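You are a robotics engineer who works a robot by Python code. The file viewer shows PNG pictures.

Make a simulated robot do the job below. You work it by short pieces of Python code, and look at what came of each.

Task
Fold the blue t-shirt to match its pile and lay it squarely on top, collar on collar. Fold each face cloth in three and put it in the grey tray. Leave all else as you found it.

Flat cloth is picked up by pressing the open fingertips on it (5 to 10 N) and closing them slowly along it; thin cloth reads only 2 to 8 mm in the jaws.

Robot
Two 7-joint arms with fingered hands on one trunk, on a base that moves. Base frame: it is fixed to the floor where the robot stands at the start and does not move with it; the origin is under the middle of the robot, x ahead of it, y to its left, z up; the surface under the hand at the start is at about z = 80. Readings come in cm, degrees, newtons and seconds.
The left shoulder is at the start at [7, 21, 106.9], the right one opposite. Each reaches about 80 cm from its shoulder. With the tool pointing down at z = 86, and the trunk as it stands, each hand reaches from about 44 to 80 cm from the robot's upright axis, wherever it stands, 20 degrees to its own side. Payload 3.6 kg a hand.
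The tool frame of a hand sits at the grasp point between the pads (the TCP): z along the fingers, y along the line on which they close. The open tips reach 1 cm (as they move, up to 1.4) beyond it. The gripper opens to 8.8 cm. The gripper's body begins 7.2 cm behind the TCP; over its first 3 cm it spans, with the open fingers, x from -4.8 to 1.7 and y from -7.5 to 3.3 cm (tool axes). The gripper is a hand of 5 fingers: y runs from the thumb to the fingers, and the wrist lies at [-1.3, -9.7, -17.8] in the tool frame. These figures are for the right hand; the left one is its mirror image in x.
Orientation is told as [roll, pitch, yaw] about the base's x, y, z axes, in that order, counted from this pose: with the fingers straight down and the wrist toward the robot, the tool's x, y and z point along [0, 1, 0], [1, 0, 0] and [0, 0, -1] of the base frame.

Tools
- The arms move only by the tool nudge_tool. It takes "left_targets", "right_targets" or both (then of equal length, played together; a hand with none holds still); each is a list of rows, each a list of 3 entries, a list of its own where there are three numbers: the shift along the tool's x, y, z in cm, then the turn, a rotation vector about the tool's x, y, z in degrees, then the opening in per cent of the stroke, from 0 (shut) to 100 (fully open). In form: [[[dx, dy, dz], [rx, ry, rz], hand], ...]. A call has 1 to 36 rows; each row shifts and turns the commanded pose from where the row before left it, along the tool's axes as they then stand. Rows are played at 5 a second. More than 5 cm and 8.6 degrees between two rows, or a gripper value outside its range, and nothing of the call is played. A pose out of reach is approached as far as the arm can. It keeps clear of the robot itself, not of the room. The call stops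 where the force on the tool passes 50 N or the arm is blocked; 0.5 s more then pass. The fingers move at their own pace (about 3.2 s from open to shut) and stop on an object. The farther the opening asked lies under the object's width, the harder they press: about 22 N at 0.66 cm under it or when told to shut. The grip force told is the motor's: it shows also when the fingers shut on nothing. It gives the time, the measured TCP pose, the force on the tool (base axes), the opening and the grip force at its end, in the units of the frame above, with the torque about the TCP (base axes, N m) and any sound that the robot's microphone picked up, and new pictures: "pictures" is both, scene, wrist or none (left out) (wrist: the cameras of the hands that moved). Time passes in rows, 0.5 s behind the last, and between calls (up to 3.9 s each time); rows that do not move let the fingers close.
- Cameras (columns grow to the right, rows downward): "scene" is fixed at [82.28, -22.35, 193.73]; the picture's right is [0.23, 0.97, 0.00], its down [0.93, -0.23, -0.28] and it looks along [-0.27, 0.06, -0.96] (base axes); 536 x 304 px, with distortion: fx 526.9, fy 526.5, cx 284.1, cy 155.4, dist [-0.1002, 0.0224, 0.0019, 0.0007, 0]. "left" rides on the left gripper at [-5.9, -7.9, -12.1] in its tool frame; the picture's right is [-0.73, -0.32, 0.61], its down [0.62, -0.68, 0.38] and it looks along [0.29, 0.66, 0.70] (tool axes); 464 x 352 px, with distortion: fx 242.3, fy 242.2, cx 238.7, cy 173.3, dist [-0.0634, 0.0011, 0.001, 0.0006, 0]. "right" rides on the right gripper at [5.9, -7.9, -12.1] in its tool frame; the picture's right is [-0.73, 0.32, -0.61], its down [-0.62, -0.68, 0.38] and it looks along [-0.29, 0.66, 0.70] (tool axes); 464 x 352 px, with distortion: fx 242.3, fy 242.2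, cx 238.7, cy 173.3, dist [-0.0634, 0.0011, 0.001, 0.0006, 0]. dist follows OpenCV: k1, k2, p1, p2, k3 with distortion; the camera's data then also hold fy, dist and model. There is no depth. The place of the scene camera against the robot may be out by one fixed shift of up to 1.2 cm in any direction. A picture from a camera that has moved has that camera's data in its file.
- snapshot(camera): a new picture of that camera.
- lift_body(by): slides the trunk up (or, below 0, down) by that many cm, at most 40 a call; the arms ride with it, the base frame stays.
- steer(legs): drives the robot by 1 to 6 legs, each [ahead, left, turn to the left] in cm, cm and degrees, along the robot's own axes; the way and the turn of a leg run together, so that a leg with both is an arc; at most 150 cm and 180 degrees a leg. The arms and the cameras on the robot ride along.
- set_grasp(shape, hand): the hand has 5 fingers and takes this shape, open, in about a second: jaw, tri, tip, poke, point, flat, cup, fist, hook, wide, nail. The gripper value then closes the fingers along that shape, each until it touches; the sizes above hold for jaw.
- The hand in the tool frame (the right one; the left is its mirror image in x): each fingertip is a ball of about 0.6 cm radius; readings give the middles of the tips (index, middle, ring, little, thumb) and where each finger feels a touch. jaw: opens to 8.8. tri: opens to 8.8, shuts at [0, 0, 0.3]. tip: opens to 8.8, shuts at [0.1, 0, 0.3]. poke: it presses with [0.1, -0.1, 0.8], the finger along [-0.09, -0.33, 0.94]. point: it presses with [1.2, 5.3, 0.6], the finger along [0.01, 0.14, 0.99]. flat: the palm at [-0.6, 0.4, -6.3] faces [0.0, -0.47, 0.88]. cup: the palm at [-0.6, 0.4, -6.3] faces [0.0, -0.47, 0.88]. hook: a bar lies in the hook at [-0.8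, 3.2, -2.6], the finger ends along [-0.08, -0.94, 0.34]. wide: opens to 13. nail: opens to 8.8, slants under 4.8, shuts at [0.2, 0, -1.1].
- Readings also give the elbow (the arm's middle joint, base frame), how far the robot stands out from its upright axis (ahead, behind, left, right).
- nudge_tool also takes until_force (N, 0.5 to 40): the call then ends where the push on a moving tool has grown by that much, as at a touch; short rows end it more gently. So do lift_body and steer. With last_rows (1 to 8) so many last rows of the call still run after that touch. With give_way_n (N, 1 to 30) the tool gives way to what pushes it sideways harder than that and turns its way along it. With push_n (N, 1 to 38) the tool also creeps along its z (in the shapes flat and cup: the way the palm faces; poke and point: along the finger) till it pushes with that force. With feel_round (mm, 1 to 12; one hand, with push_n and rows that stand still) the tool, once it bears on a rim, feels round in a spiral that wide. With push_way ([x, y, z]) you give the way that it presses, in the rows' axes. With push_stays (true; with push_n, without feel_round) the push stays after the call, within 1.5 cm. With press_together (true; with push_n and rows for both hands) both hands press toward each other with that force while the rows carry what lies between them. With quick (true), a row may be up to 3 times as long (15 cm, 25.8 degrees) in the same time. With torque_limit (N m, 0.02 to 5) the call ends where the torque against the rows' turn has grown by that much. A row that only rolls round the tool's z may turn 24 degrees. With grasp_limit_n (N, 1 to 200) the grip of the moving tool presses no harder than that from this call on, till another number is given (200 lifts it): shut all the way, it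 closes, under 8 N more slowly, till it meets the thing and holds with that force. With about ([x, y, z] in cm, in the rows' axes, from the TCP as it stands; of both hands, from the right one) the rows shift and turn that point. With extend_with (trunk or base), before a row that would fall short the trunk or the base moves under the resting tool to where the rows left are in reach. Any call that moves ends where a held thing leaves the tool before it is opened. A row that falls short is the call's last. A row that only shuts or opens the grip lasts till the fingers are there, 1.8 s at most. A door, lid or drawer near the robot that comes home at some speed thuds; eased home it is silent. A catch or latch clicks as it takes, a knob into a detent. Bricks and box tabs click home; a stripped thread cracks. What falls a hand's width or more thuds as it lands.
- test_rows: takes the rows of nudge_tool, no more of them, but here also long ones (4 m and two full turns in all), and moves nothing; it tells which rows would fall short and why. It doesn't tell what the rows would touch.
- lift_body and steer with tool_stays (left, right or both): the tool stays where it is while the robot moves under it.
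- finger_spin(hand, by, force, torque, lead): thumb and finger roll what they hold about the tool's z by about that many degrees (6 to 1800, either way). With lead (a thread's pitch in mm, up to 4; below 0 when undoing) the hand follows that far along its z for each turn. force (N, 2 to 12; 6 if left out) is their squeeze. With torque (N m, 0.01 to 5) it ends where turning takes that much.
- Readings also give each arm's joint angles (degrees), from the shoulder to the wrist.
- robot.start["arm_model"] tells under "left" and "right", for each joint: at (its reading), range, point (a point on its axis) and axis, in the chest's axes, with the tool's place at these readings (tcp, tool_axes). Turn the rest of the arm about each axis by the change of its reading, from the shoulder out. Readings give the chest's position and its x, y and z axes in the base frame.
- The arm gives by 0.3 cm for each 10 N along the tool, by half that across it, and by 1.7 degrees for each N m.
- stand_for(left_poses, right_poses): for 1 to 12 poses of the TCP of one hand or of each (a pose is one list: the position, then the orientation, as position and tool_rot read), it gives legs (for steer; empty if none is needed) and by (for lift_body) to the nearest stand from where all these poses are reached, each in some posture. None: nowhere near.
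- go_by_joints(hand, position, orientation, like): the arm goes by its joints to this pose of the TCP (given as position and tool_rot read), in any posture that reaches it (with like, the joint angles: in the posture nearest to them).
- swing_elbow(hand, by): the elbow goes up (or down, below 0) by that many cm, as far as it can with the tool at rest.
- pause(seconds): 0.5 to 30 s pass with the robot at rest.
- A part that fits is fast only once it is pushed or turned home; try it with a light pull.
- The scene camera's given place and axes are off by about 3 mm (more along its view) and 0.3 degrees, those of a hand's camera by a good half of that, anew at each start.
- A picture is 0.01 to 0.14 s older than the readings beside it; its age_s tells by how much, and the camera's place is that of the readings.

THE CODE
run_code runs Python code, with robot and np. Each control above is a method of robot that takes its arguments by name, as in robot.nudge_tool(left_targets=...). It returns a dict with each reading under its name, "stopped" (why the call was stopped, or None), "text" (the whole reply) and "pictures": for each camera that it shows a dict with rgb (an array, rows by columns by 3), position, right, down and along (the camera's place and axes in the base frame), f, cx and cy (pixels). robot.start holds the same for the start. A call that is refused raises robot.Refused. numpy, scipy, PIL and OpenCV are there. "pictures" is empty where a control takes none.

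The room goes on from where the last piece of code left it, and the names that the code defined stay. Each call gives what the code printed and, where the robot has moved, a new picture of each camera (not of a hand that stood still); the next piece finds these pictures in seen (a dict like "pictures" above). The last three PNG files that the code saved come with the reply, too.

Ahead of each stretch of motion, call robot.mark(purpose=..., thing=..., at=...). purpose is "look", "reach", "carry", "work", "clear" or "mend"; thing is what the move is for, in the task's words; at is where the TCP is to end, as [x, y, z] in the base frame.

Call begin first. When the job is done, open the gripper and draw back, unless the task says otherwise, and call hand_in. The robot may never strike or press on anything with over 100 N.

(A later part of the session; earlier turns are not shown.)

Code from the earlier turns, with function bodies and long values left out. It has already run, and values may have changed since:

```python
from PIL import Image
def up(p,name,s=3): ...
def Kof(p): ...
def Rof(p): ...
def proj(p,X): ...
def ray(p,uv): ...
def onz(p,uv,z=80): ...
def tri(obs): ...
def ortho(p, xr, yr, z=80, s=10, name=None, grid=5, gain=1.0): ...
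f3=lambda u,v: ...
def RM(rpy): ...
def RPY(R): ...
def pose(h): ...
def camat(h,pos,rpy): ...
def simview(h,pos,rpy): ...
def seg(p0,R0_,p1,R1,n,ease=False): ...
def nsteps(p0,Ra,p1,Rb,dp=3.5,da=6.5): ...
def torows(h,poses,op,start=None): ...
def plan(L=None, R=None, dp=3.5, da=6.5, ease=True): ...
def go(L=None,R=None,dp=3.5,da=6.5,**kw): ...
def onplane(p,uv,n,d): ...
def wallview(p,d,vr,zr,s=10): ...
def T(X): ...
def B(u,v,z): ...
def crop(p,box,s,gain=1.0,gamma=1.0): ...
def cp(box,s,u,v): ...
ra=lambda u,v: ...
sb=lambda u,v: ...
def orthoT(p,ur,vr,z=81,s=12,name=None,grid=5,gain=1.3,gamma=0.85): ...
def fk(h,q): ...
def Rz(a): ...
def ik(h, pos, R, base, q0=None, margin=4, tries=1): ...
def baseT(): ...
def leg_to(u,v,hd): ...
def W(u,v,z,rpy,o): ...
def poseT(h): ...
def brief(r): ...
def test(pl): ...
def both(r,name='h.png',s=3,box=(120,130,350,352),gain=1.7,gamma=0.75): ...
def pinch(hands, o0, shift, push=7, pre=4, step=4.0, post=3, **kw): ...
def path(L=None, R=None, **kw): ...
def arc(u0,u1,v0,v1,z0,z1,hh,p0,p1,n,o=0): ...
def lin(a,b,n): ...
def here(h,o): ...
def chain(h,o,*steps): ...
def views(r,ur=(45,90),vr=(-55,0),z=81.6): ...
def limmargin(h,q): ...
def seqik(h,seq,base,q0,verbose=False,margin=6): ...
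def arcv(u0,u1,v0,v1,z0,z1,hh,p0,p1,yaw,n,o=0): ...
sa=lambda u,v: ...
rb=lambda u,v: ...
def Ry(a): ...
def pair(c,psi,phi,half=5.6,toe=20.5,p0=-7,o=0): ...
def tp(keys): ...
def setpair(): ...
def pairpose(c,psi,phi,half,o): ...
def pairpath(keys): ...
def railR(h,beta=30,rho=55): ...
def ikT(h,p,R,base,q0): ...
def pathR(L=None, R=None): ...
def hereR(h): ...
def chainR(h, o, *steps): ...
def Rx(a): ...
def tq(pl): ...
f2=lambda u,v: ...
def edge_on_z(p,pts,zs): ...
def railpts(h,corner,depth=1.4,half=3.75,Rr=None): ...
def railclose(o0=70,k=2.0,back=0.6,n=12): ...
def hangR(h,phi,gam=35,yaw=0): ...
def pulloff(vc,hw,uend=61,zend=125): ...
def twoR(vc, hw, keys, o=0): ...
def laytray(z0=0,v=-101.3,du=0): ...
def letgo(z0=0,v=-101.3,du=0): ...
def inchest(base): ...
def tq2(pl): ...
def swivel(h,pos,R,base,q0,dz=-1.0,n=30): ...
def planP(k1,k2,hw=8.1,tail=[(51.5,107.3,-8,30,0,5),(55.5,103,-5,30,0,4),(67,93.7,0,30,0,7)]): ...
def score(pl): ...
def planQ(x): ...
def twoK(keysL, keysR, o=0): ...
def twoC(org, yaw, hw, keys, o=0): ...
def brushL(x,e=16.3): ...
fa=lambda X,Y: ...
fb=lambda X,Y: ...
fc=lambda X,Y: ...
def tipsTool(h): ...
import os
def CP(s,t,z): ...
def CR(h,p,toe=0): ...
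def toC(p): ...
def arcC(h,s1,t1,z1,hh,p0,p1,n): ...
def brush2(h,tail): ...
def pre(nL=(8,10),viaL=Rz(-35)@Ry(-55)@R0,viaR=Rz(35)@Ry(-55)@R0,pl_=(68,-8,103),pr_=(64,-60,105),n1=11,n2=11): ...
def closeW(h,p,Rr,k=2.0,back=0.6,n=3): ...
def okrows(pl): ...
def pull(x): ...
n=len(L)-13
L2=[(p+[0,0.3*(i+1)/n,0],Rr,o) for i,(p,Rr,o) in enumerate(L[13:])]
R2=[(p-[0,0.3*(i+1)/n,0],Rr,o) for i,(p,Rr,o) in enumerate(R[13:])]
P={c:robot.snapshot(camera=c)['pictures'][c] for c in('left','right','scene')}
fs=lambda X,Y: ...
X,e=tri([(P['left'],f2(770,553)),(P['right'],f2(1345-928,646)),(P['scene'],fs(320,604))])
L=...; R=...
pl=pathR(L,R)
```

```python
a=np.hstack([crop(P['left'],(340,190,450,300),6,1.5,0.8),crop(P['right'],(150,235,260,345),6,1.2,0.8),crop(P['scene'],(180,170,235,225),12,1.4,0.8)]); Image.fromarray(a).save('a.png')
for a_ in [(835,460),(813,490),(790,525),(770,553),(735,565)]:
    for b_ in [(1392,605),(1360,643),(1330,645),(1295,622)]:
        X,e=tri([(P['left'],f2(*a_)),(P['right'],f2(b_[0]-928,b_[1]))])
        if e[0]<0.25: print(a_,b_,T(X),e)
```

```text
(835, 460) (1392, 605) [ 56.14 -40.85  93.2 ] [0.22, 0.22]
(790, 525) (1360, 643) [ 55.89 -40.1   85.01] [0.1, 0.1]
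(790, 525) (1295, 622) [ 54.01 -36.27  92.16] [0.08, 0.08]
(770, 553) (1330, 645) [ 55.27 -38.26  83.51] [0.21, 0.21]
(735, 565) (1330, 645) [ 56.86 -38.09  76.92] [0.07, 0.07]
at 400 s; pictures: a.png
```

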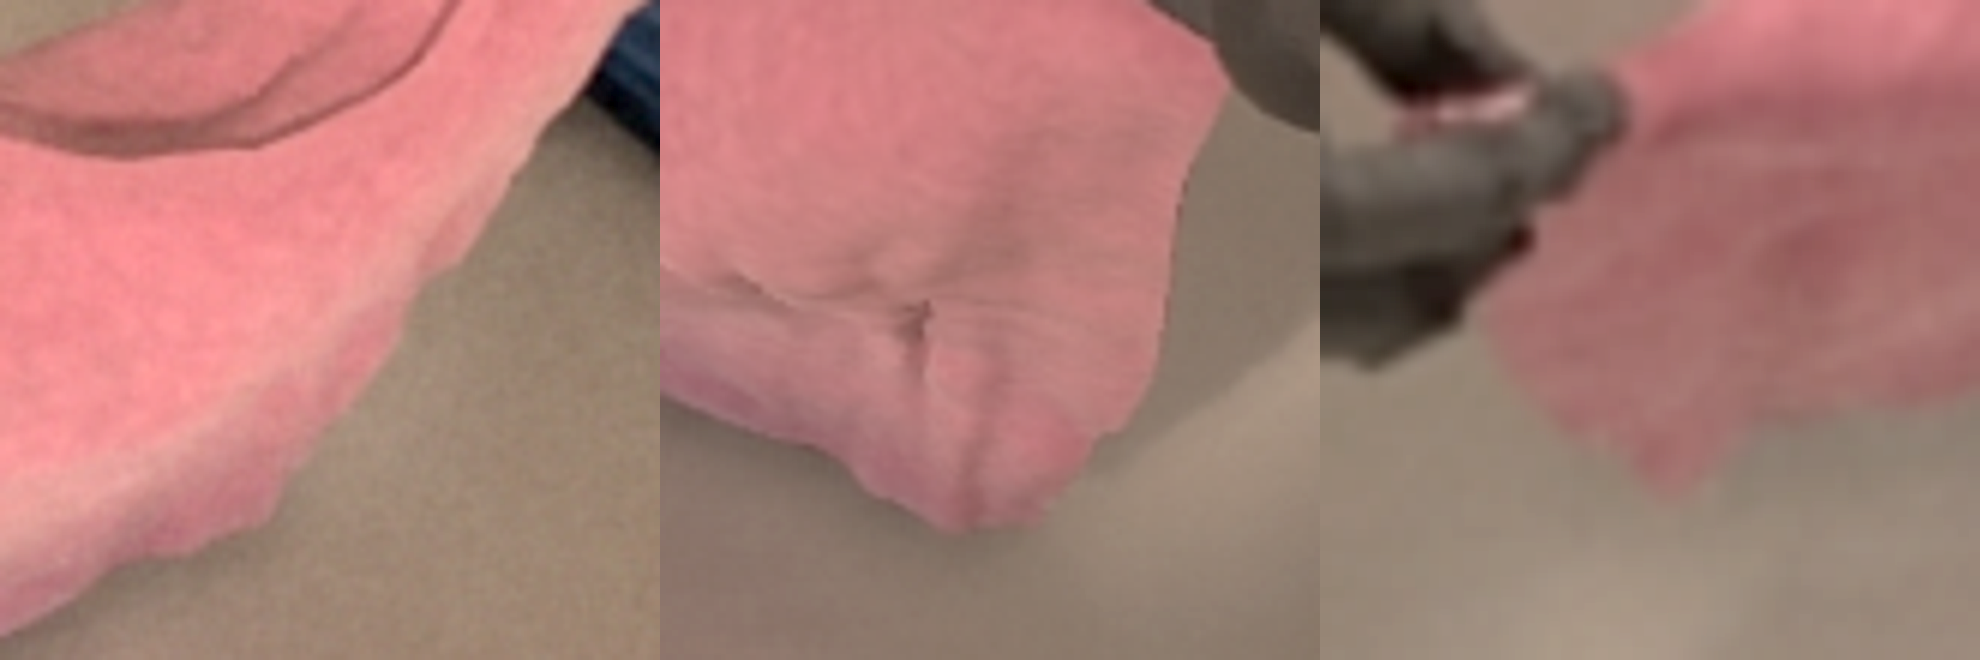

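```python
vl,vr=-21.4,-38.5
L,R=twoK([(57.2,vl,103.9,-4,30,0,3),(60,vl,101.2,-3,30,0,3),(69.3,vl,93.3,0,30,0,7),(77.3,vl,86.2,0,25,0,6),(80.4,vl,82.9,0,22,0,5)],
         [(57.5,vr,105.2,-4,30,0,3),(60.5,vr,102.6,-3,30,0,3),(70.5,vr,94.3,0,30,0,7),(78.7,vr,86.7,0,25,0,6),(82.0,vr,82.9,0,22,0,5)])
pl=pathR(L,R)
if tq(pl):
    robot.mark(purpose='work',thing='pink face cloth',at=list(B(82,vr,82.9)))
    r=brief(robot.nudge_tool(**pl,pictures='both'))
    print(r['left_joint angles'],r['right_joint angles'])
    both(r,box=(0,0,464,352),s=2,gain=1.4)
    orthoT(r['pictures']['scene'],(48,88),(-52,-8),z=80.6,s=20,name='o.png')
```

```text
['every row is in reach']
t 405.2 stopped: None base (15.06, -37.7, -0.2, 119.08)
  left [ 80.52 -21.42  82.88] [-22.3  -0.2   0.2] F [-0.15 -0.49 -0.6 ] open 0.0 grip 22.3 elbow [ 45.  -1. 107.]
  right [ 82.02 -38.46  82.92] [22.1 -0.2 -0.2] F [-0.23  0.63  0.  ] open 0.0 grip 21.9 elbow [ 51. -63. 111.]
   left joints allow a turn about the tool's z of: [10.0, -90.0] | right joints allow a turn about the tool's z of: [50.0, -10.0]
[61.3, 36.7, -78.7, 68.9, 63.2, -33.8, 44.7] [77.0, 13.0, -108.6, 56.7, 61.6, -27.2, 74.9]
at 405 s; pictures: scene, right, left, h.png, o.png
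```

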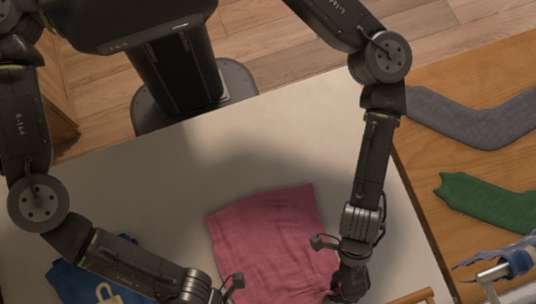

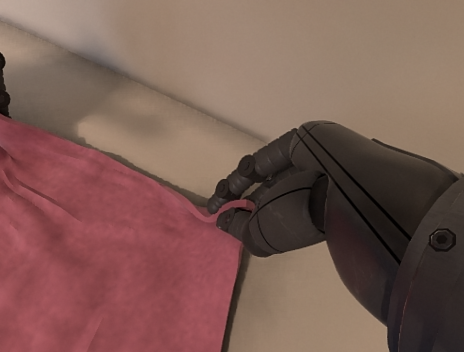

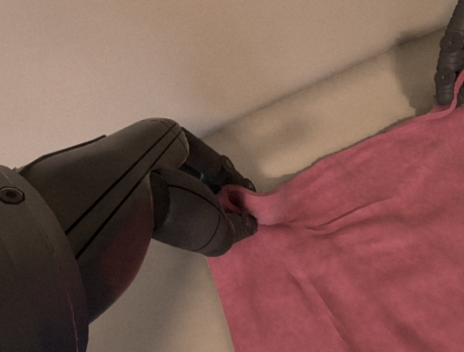

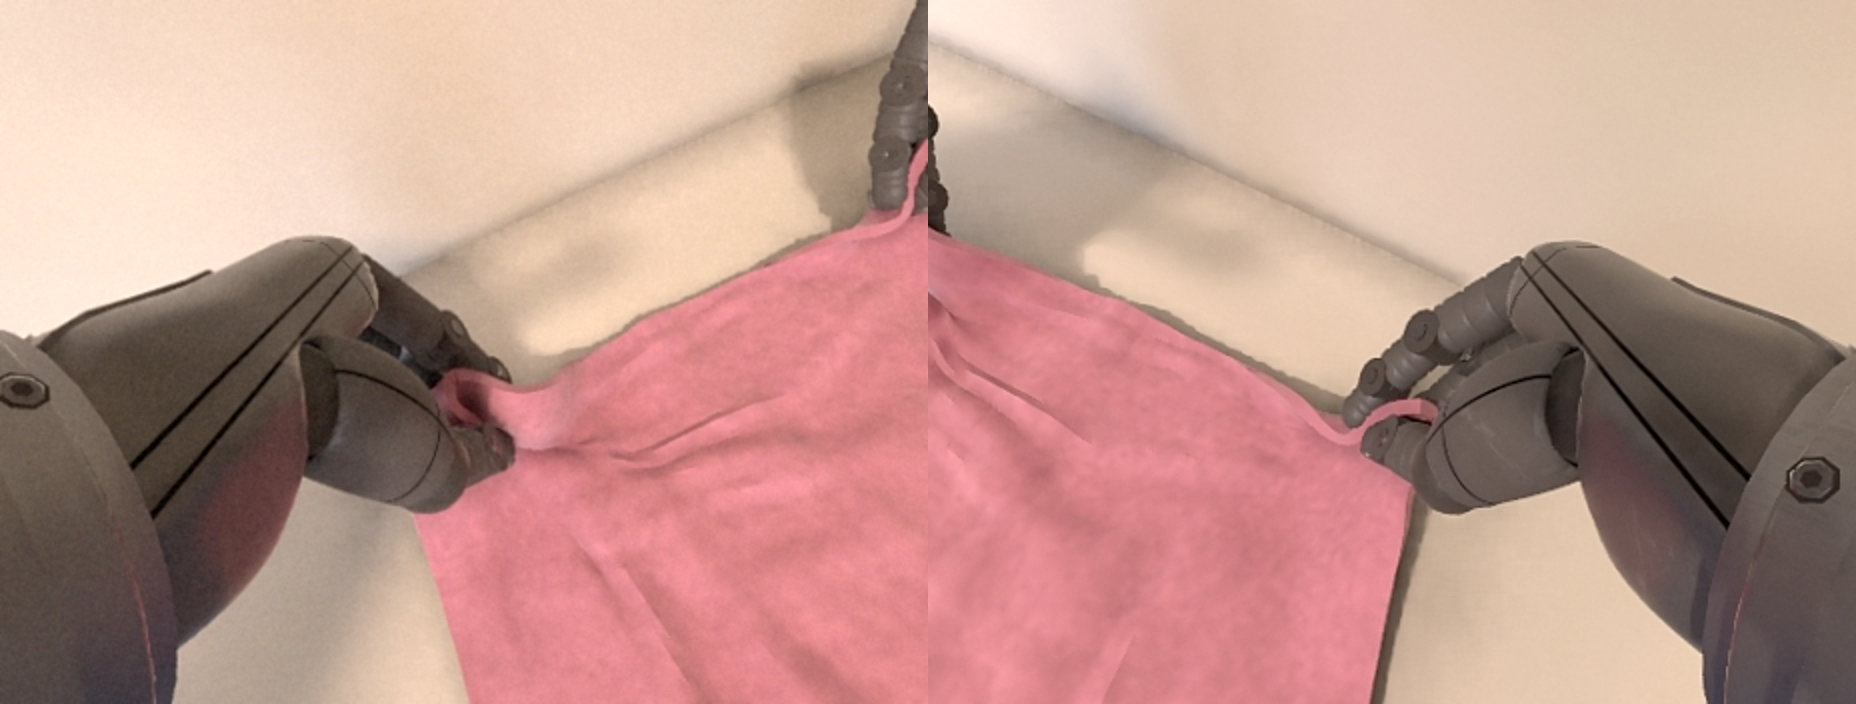

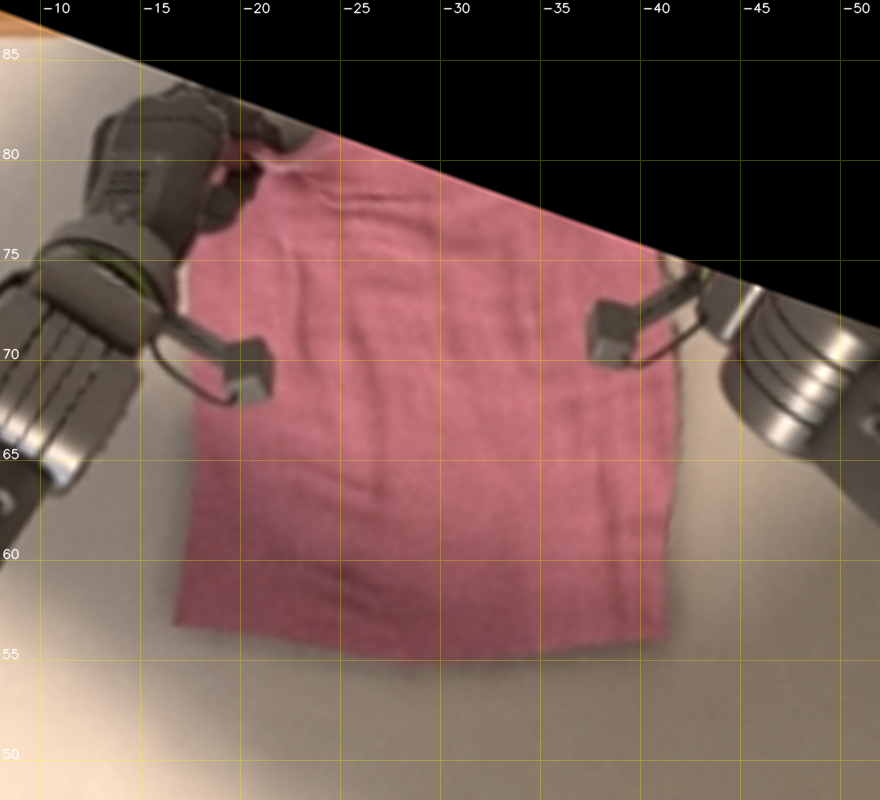

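```python
P=r['pictures']
print([T(onz(P['left'],f2(*q),80.7)[0]).round(1).tolist() for q in[(600,345),(660,312),(760,268)]],[T(onz(P['right'],f2(q[0]-928,q[1]),80.7)[0]).round(1).tolist() for q in[(1000,262),(1110,298),(1210,348)]])
vl,vr=-21.0,-38.5
L,R=twoK([(79,-21.2,85.0,-10,21,0,4),(74.5,vl,85.3,-24,19,0,5),(69.8,vl,83.1,-30,18,0,6)],
         [(80.2,vr,85.2,-10,21,0,4),(74.3,vr,85.6,-24,19,0,5),(68.4,vr,83.1,-30,18,0,6)])
pl=pathR(L,R)
if tq(pl):
    robot.mark(purpose='work',thing='pink face cloth',at=list(B(68.4,vr,83.1)))
    r=brief(robot.nudge_tool(**pl,pictures='both'))
    print(r['left_joint angles'],r['right_joint angles'])
    both(r,box=(0,0,464,352),s=2,gain=1.4)
    orthoT(r['pictures']['scene'],(48,88),(-52,-8),z=81,s=20,name='o.png')
```

```text
[[83.6, -26.6, 80.7], [83.8, -29.3, 80.7], [83.6, -33.8, 80.7]] [[82.8, -22.3, 80.7], [83.5, -26.7, 80.7], [83.5, -31.0, 80.7]]
['every row is in reach']
t 409.3 stopped: None base (15.06, -37.7, -0.2, 119.04)
  left [ 69.79 -20.98  83.12] [-17.9 -30.1  -0.1] F [-0.47 -0.65 -0.8 ] open 0.0 grip 22.1 elbow [32.  5. 99.]
  right [ 68.31 -38.55  83.14] [ 18.2 -29.8   0.3] F [ 1.07  0.59 -0.2 ] open 0.0 grip 21.8 elbow [ 46. -72. 104.]
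   left joints allow a turn about the tool's z of: [310.0, -80.0] | right joints allow a turn about the tool's z of: [30.0, -330.0]
[22.2, 49.1, -53.7, 105.6, -19.0, -31.8, 90.5] [59.6, 29.6, -103.9, 102.7, -20.5, -62.1, 119.1]
at 409 s; pictures: scene, right, left, h.png, o.png
```

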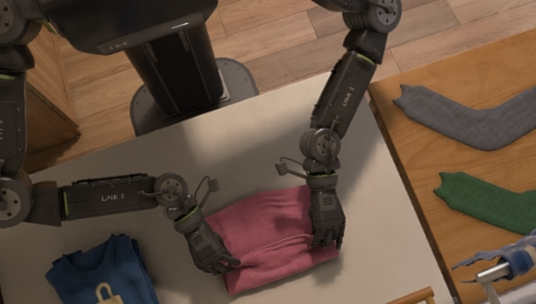

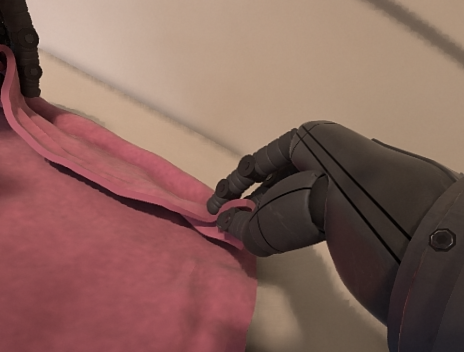

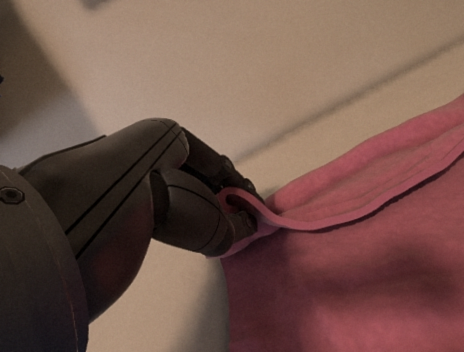

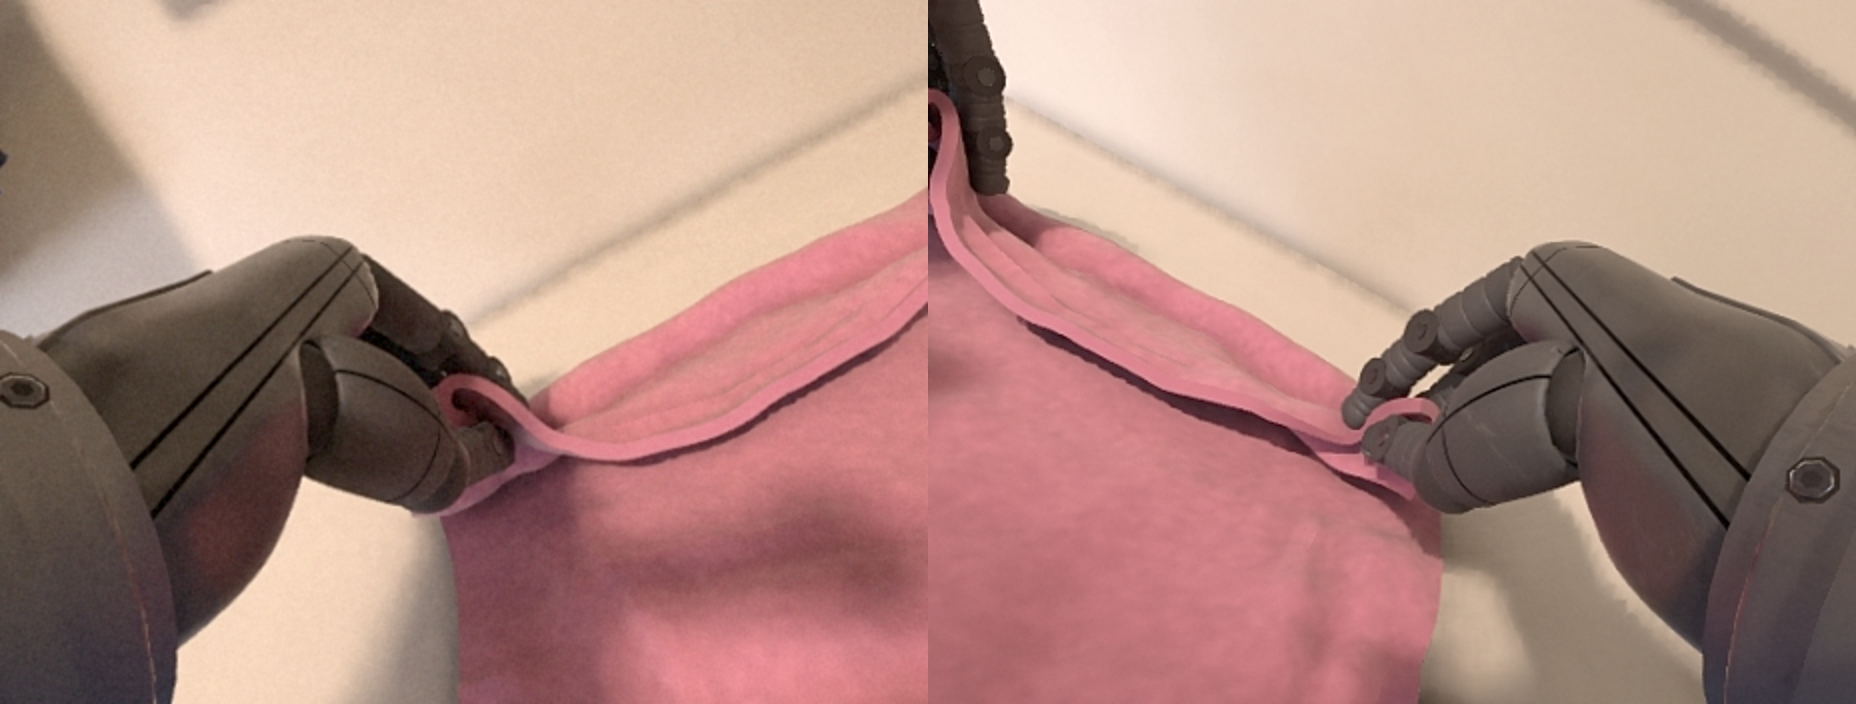

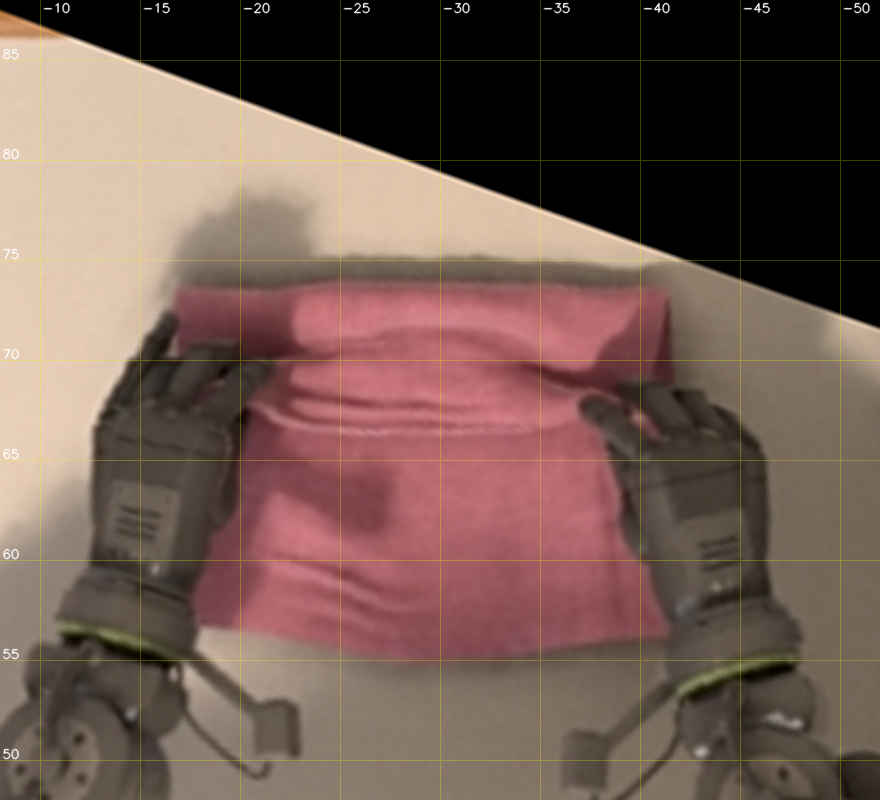

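```python
L,R=twoK([(69.5,vl+0.1,83.3,-24,16,20,3),(68.6,vl+0.4,83.3,-10,10,50,5)],[(68.1,vr,83.3,-24,16,20,3),(67.2,vr-0.2,83.2,-10,10,50,5)])
pl=pathR(L,R)
if tq(pl):
    robot.mark(purpose='work',thing='pink face cloth',at=list(B(60,vr,82.9)))
    r=brief(robot.nudge_tool(**pl,pictures='both'))
    print(r['left_joint angles'],r['right_joint angles'])
    both(r,box=(0,0,464,352),s=2,gain=1.4)
    orthoT(r['pictures']['scene'],(48,88),(-52,-8),z=81,s=20,name='o.png')
```

```text
['every row is in reach']
t 411.4 stopped: None base (15.06, -37.7, -0.2, 119.0)
  left [ 68.59 -20.59  83.29] [-9.8 -9.7 -0.2] F [-0.21 -0.08 -0.1 ] open 4.08 grip 0.0 elbow [ 37.   5. 104.]
  right [ 67.22 -38.66  83.19] [  9.9 -10.   -0.1] F [ 0.1  -0.01 -0.6 ] open 4.83 grip 0.1 elbow [ 48. -70. 108.]
   left joints allow a turn about the tool's z of: [40.0, -30.0] | right joints allow a turn about the tool's z of: [90.0, -360.0]
[41.1, 51.2, -66.8, 108.9, 17.6, -51.9, 71.9] [68.2, 26.4, -102.3, 103.5, 14.4, -66.4, 103.5]
at 411 s; pictures: scene, right, left, h.png, o.png
```

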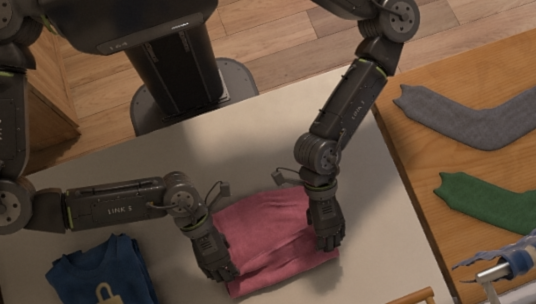

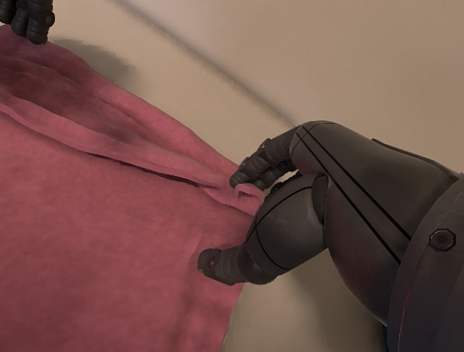

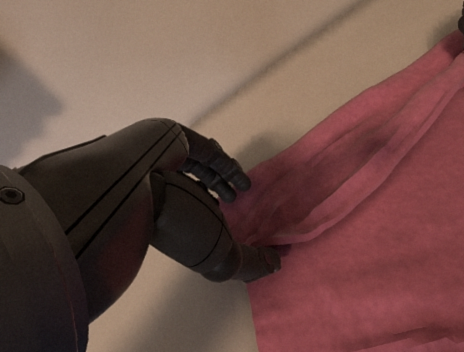

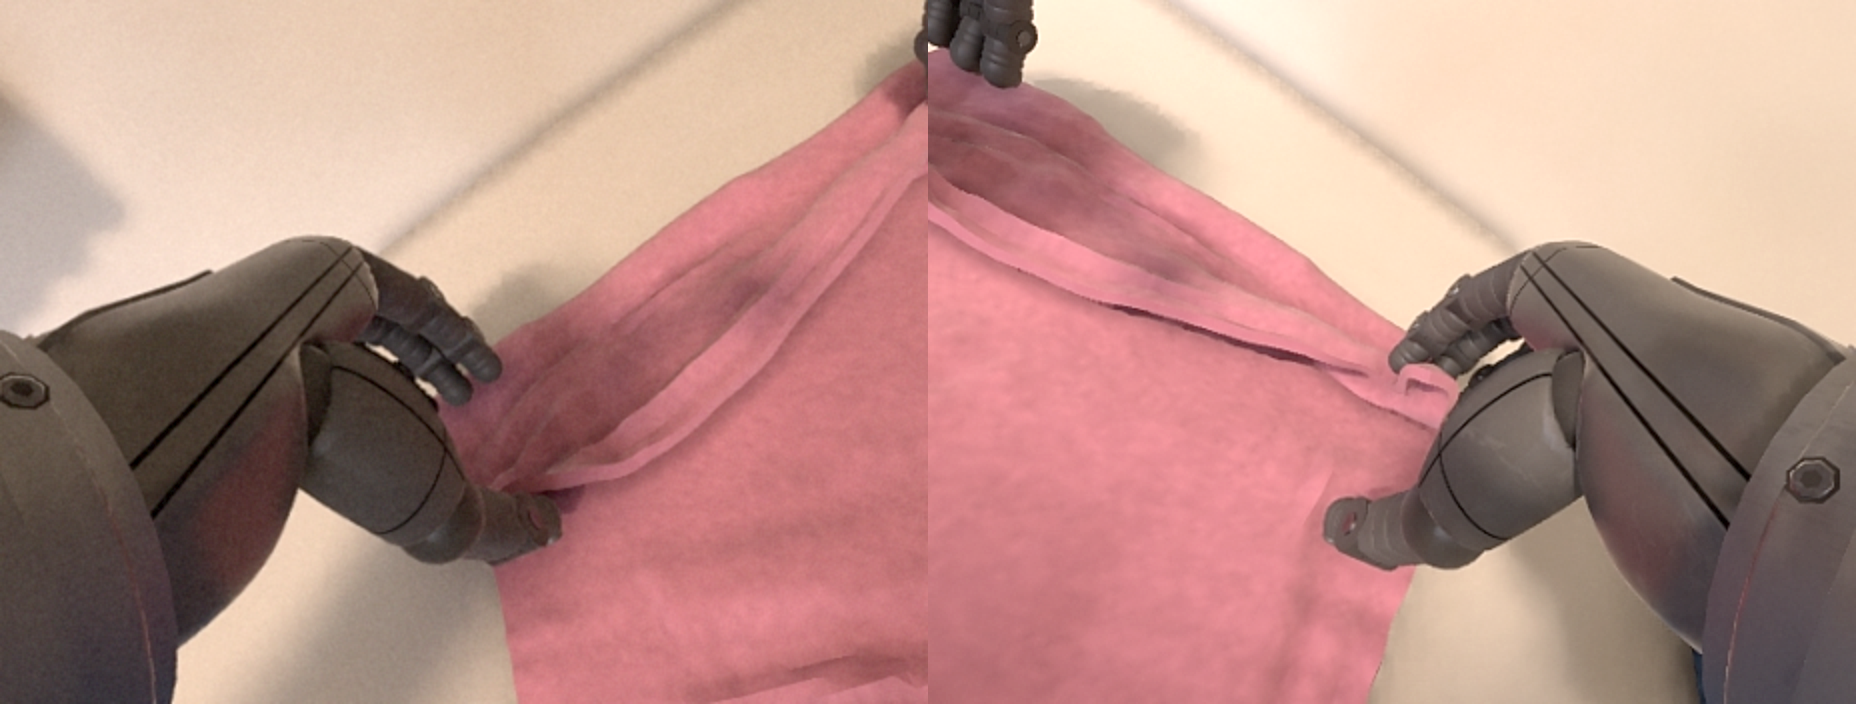

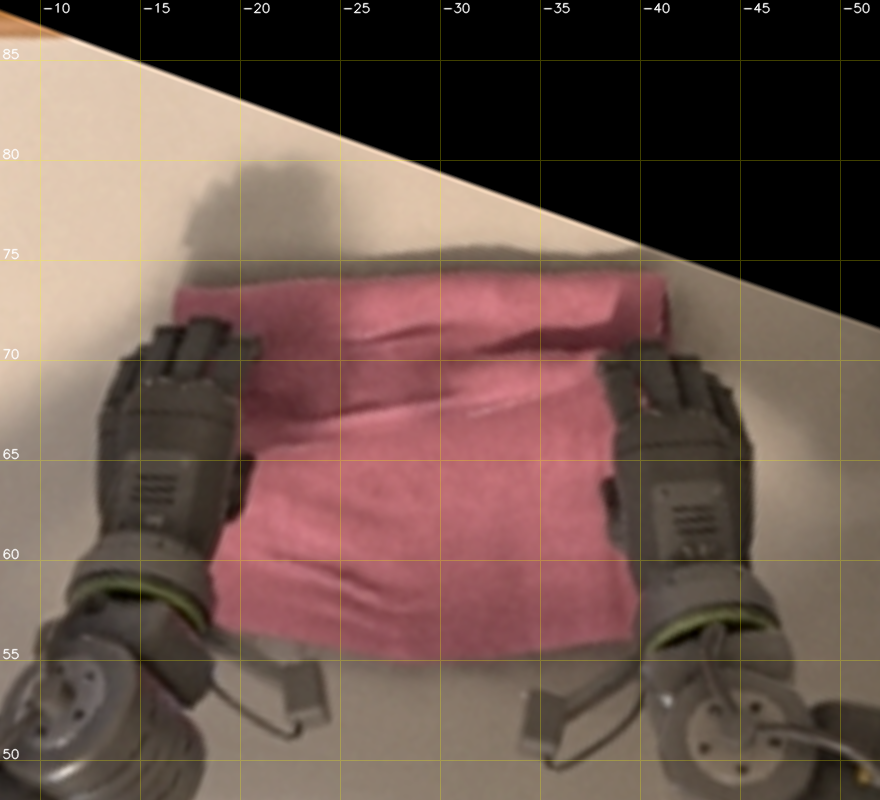

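```python
P={c:robot.snapshot(camera=c)['pictures'][c] for c in('left','right','scene')}
a=np.hstack([crop(P['left'],(180,140,360,310),5,1.7,0.8),crop(P['right'],(130,130,310,300),5,1.5,0.8)]); Image.fromarray(a).save('a.png')
both(P,box=(0,0,464,352),s=2,gain=1.4)
Image.fromarray(crop(P['scene'],(180,170,360,304),7,1.5,0.85)).save('s.png')
print(r['left_fingertips'],r['right_fingertips']); print(r['text'])
```

```text
[[-0.49, 2.73, 0.31], [0.94, 2.81, 0.3], [2.31, 2.82, -0.03], [3.57, 2.95, -0.99], [-0.02, -2.77, 0.31]] [[0.49, 3.19, 0.27], [-0.91, 3.3, 0.22], [-2.34, 2.77, 0.04], [-3.7, 2.97, -1.05], [0.0, -2.82, 0.21]]
clock: 411.4
left_position: [70.44, -12.94, 83.29]
left_tool_rot: [-9.8, -9.7, 6.1]
left_contact_force: [-0.2, -0.1, -0.1]
left_torque: [0.05, -0.02, 0.0]
left_opening: 4.08
left_grasp_force: 0.0
left_shape: jaw
left_fingertips: [[-0.49, 2.73, 0.31], [0.94, 2.81, 0.3], [2.31, 2.82, -0.03], [3.57, 2.95, -0.99], [-0.02, -2.77, 0.31]]
left_joint angles: [41.1, 51.2, -66.8, 108.9, 17.6, -51.9, 71.9]
left_elbow: [35.9, 9.3, 103.7]
right_position: [71.06, -31.05, 83.19]
right_tool_rot: [9.9, -10.0, 6.2]
right_contact_force: [0.1, 0.0, -0.6]
right_torque: [0.03, -0.04, 0.01]
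right_opening: 4.83
right_grasp_force: 0.1
right_shape: jaw
right_fingertips: [[0.49, 3.19, 0.27], [-0.91, 3.3, 0.22], [-2.34, 2.77, 0.04], [-3.7, 2.97, -1.05], [0.0, -2.82, 0.21]]
right_joint angles: [68.2, 26.4, -102.3, 103.5, 14.4, -66.4, 103.5]
right_elbow: [55.7, -64.4, 107.8]
left joints allow a turn about the tool's z of: [40.0, -30.0]
right joints allow a turn about the tool's z of: [90.0, -360.0]
trunk travel left (down, up): [-72.6, 21.4]
robot x, y, heading: [19.11, -35.82, 6.1]
stands out: [59.0, 27.0, 51.0, 38.0]
chest position: [19.22, -35.98, 119.0]
chest axes: [[0.9941, 0.1088, -0.0028], [-0.1088, 0.9941, -0.0007], [0.0027, 0.001, 1.0]]
at 412 s; pictures: a.png, h.png, s.png
```

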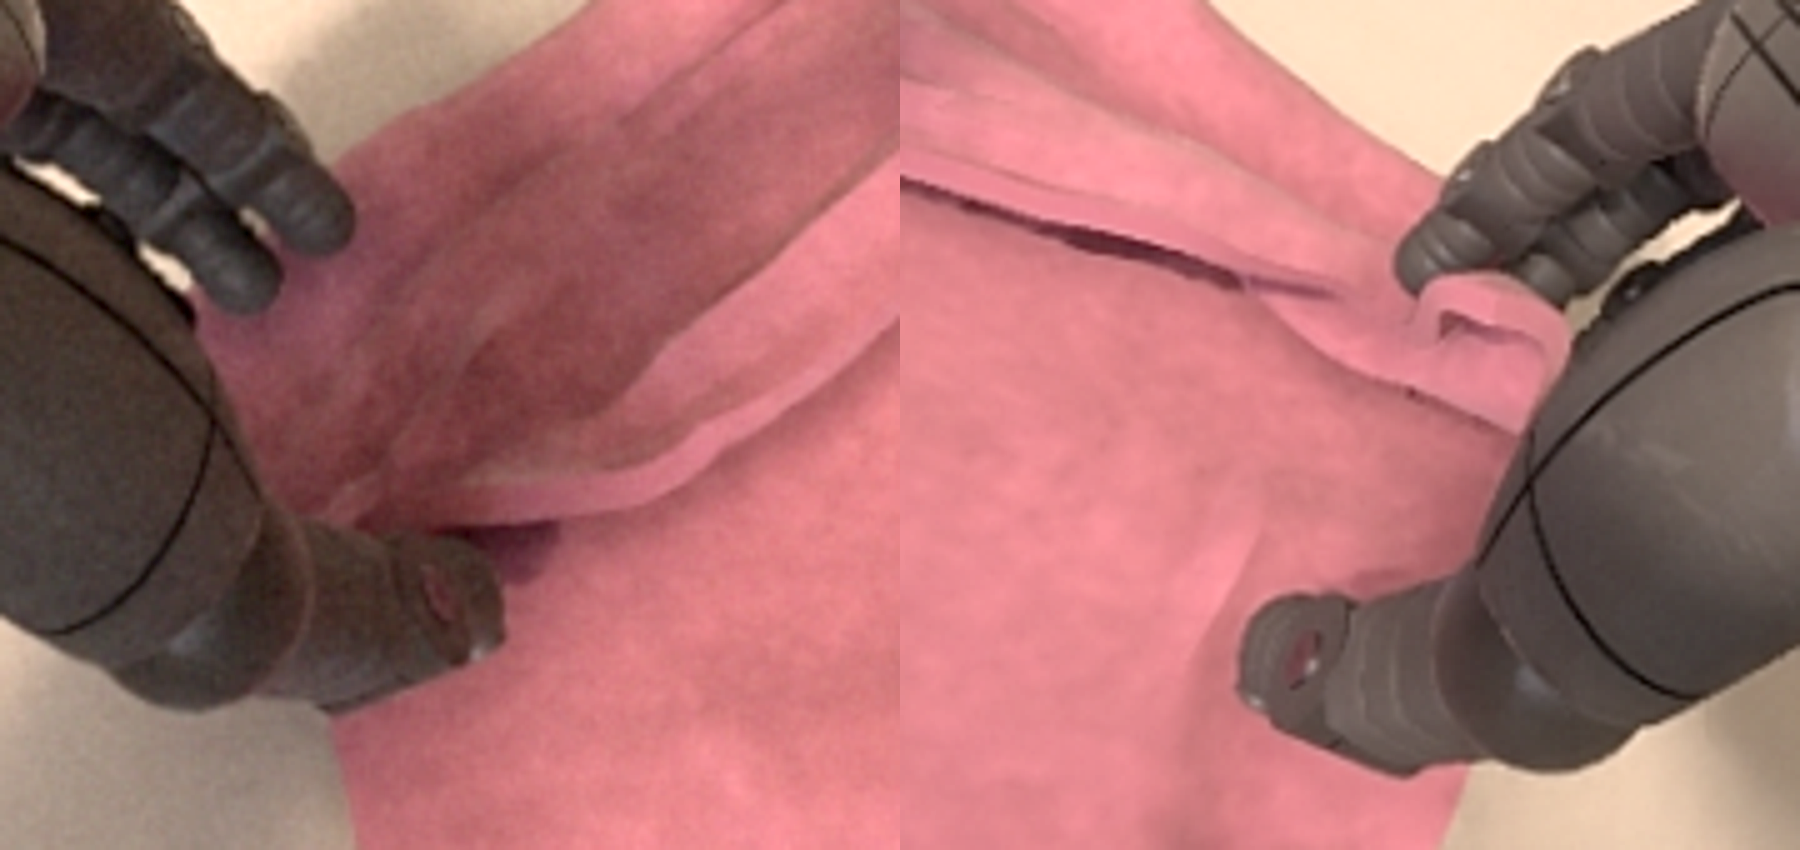

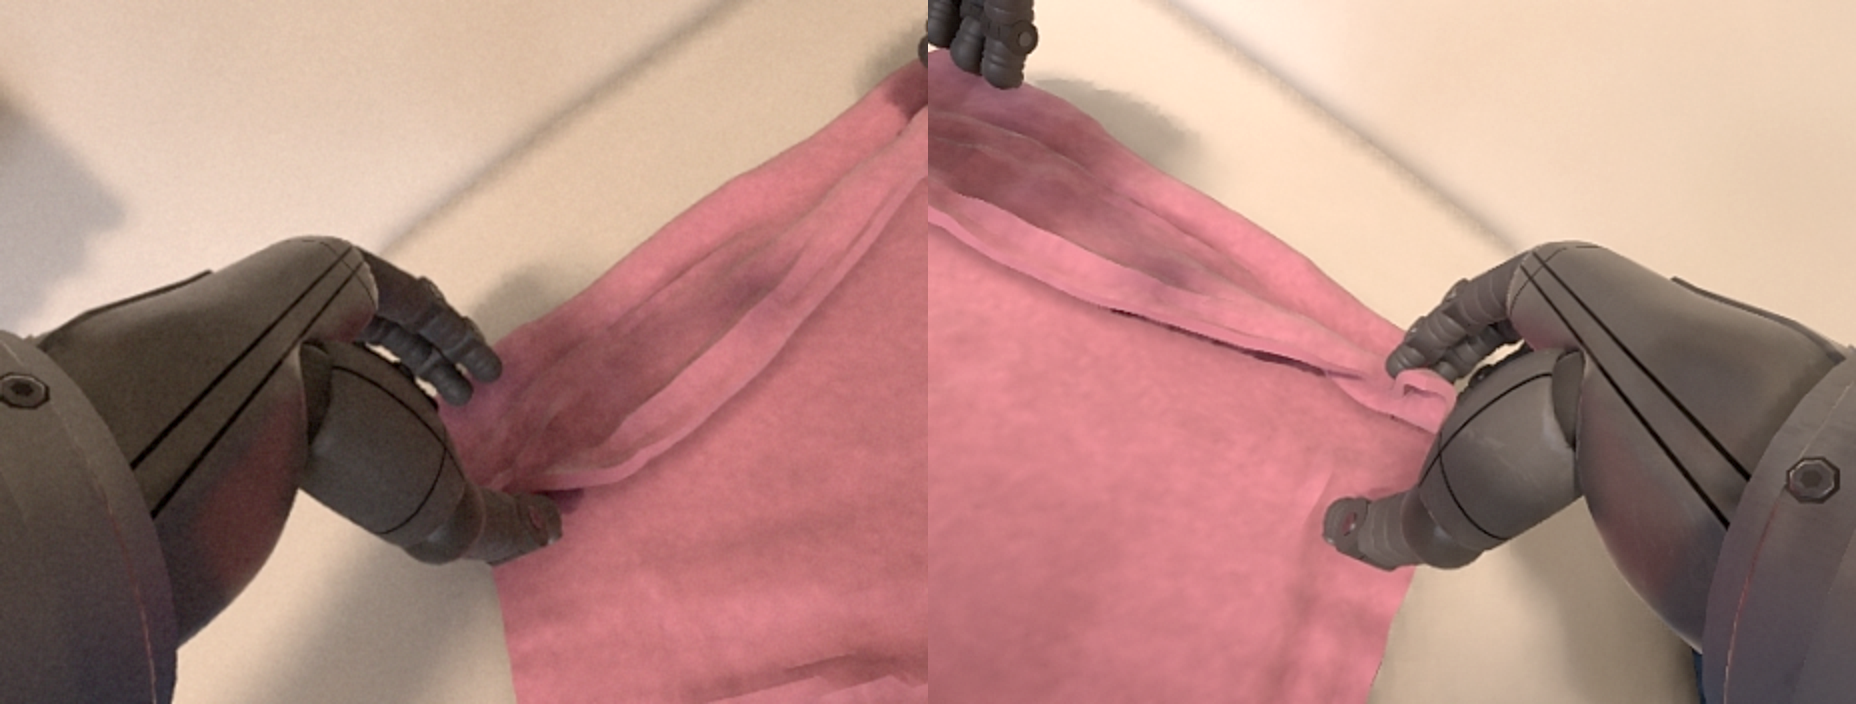

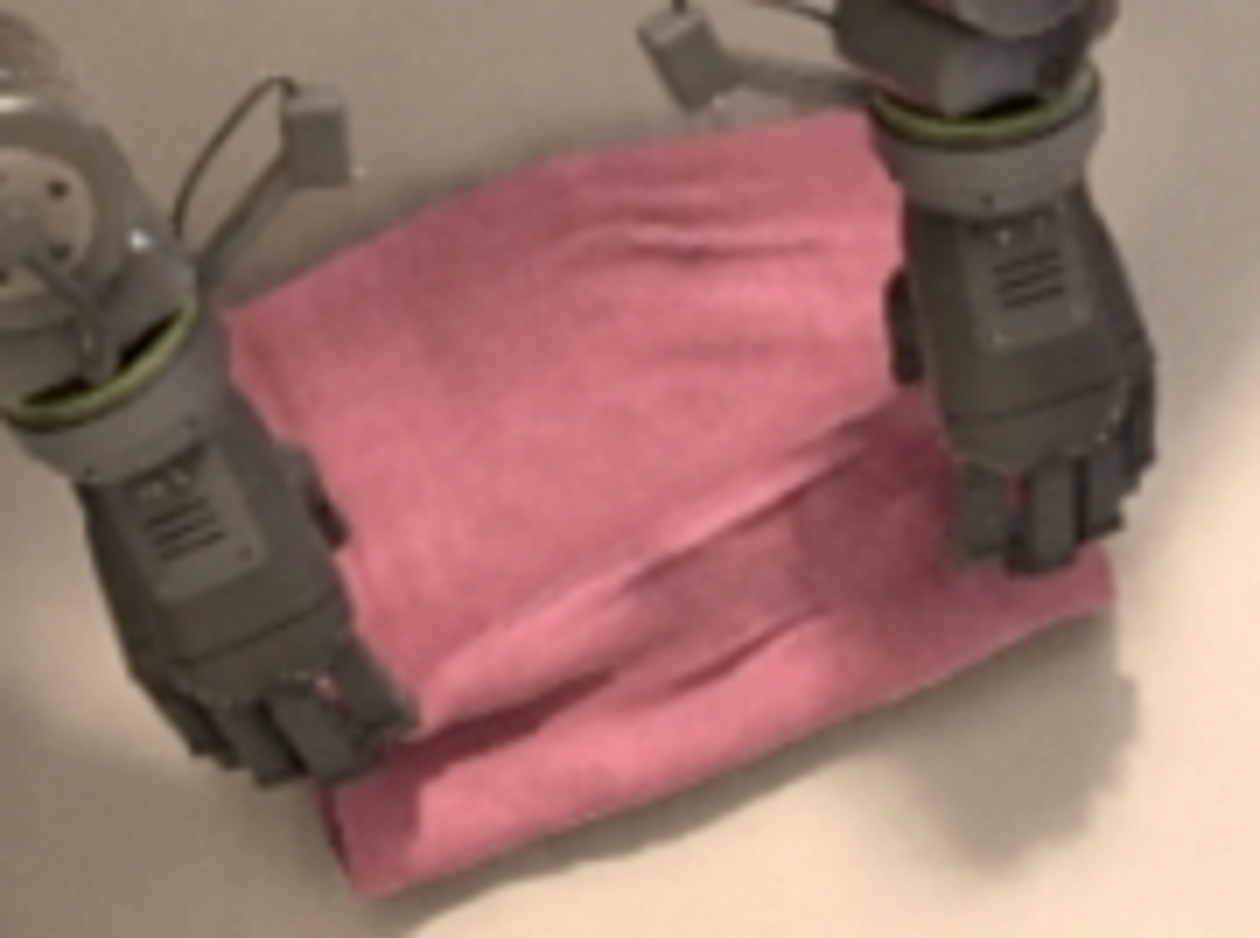

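```python
L,R=twoK([(68.8,-20.6,84.3,-6,8,50,4),(68.4,-20.6,86.3,-3,4,50,6)],[(65.3,-38.8,82.75,0,6,50,4),(61.2,-38.9,82.6,2,4,50,6)])
pl=pathR(L,R)
if tq(pl):
    r=brief(robot.nudge_tool(**pl,pictures='both'))
    print(r['left_joint angles'],r['right_joint angles'])
    both(r,box=(0,0,464,352),s=2,gain=1.4)
    orthoT(r['pictures']['scene'],(48,88),(-52,-8),z=81,s=20,name='o.png')
```

```text
['every row is in reach']
t 414.2 stopped: None base (15.06, -37.7, -0.2, 119.04)
  left [ 68.38 -20.6   86.27] [-4.  -3.1 -0. ] F [ 0.19 -0.12 -0.8 ] open 4.29 grip 0.2 elbow [ 39.   5. 105.]
  right [ 61.22 -38.92  82.6 ] [ 4.1  2.1 -0.2] F [-0.01 -0.1   0.2 ] open 4.26 grip 0.1 elbow [ 49. -69. 109.]
   left joints allow a turn about the tool's z of: [140.0, -20.0] | right joints allow a turn about the tool's z of: [70.0, -70.0]
[48.6, 49.3, -67.6, 110.5, 28.4, -65.4, 65.2] [72.0, 24.8, -105.0, 109.4, 29.7, -74.6, 101.4]
at 414 s; pictures: scene, right, left, h.png, o.png
```

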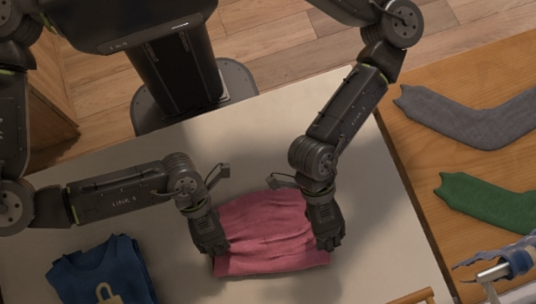

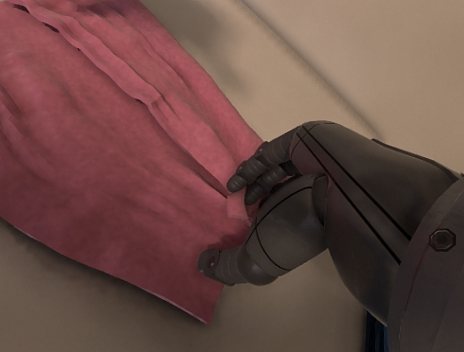

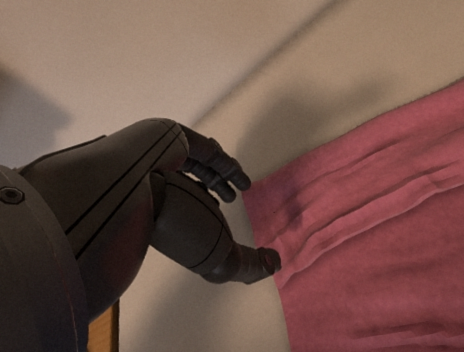

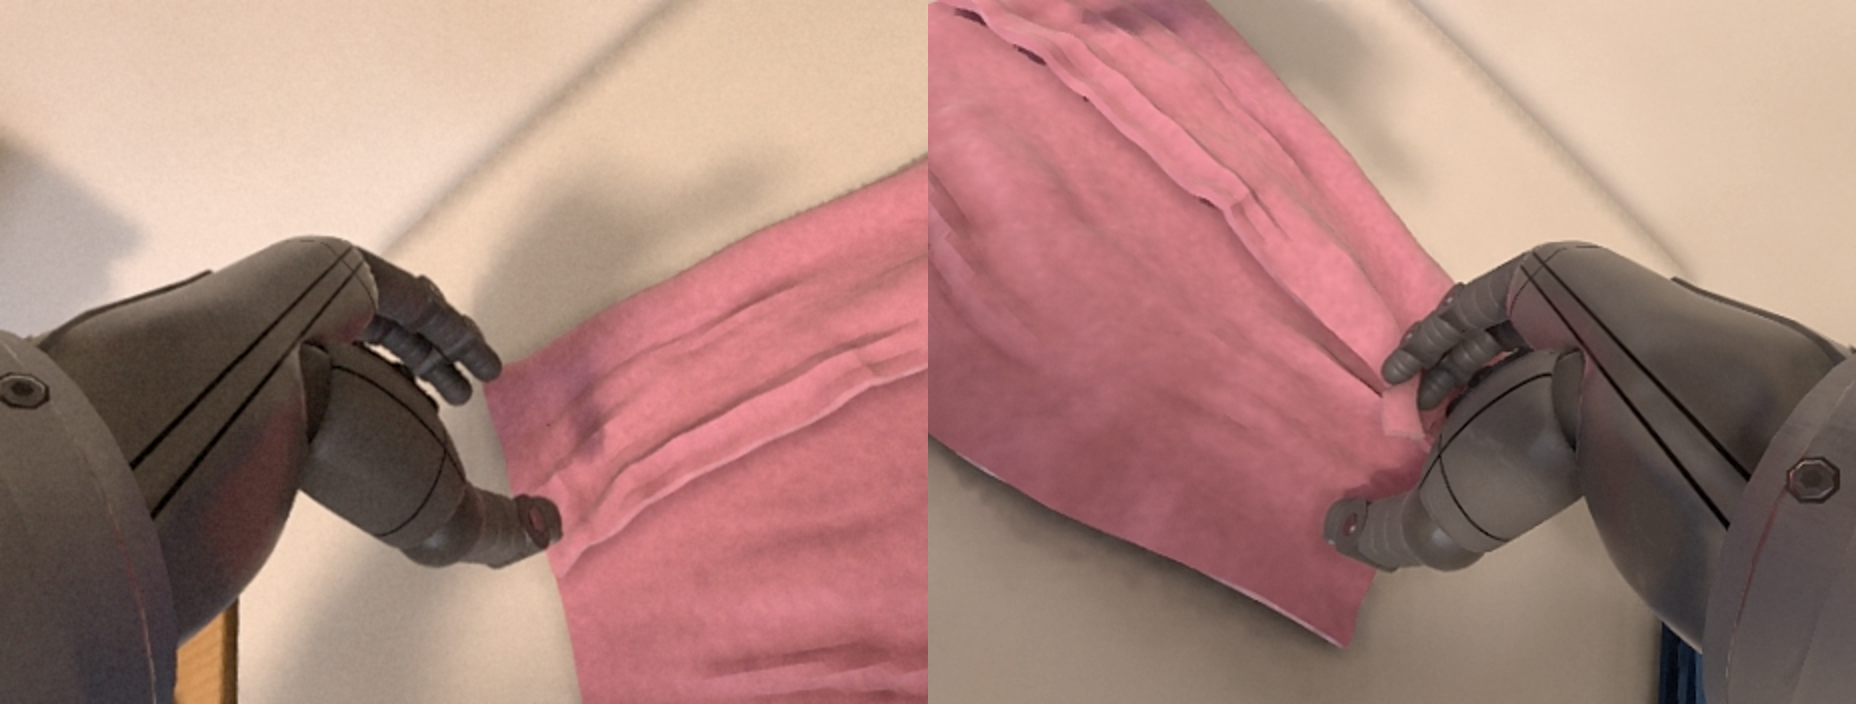

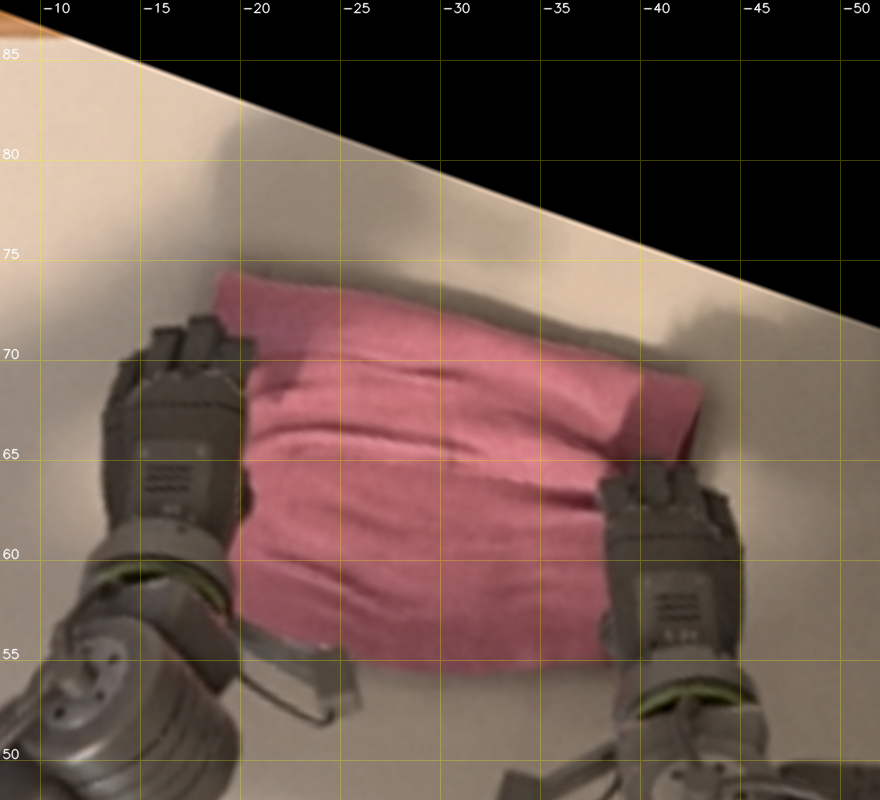

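```python
P={c:robot.snapshot(camera=c)['pictures'][c] for c in('left','right','scene')}
Image.fromarray(crop(P['right'],(110,70,310,335),4,1.4,0.8)).save('a.png')
orthoT(P['left'],(48,80),(-48,-14),z=81,s=22,name='o1.png',gain=1.5,gamma=.8)
orthoT(P['right'],(48,80),(-48,-14),z=81,s=22,name='o2.png',gain=1.3,gamma=.8)
Image.fromarray(np.hstack([np.array(Image.open('o1.png')),np.array(Image.open('o2.png'))])).save('o.png'); os.remove('o1.png'); os.remove('o2.png')
Image.fromarray(crop(P['scene'],(180,170,360,304),7,1.5,0.85)).save('s.png')
```

```text
at 414 s; pictures: a.png, o.png, s.png
```

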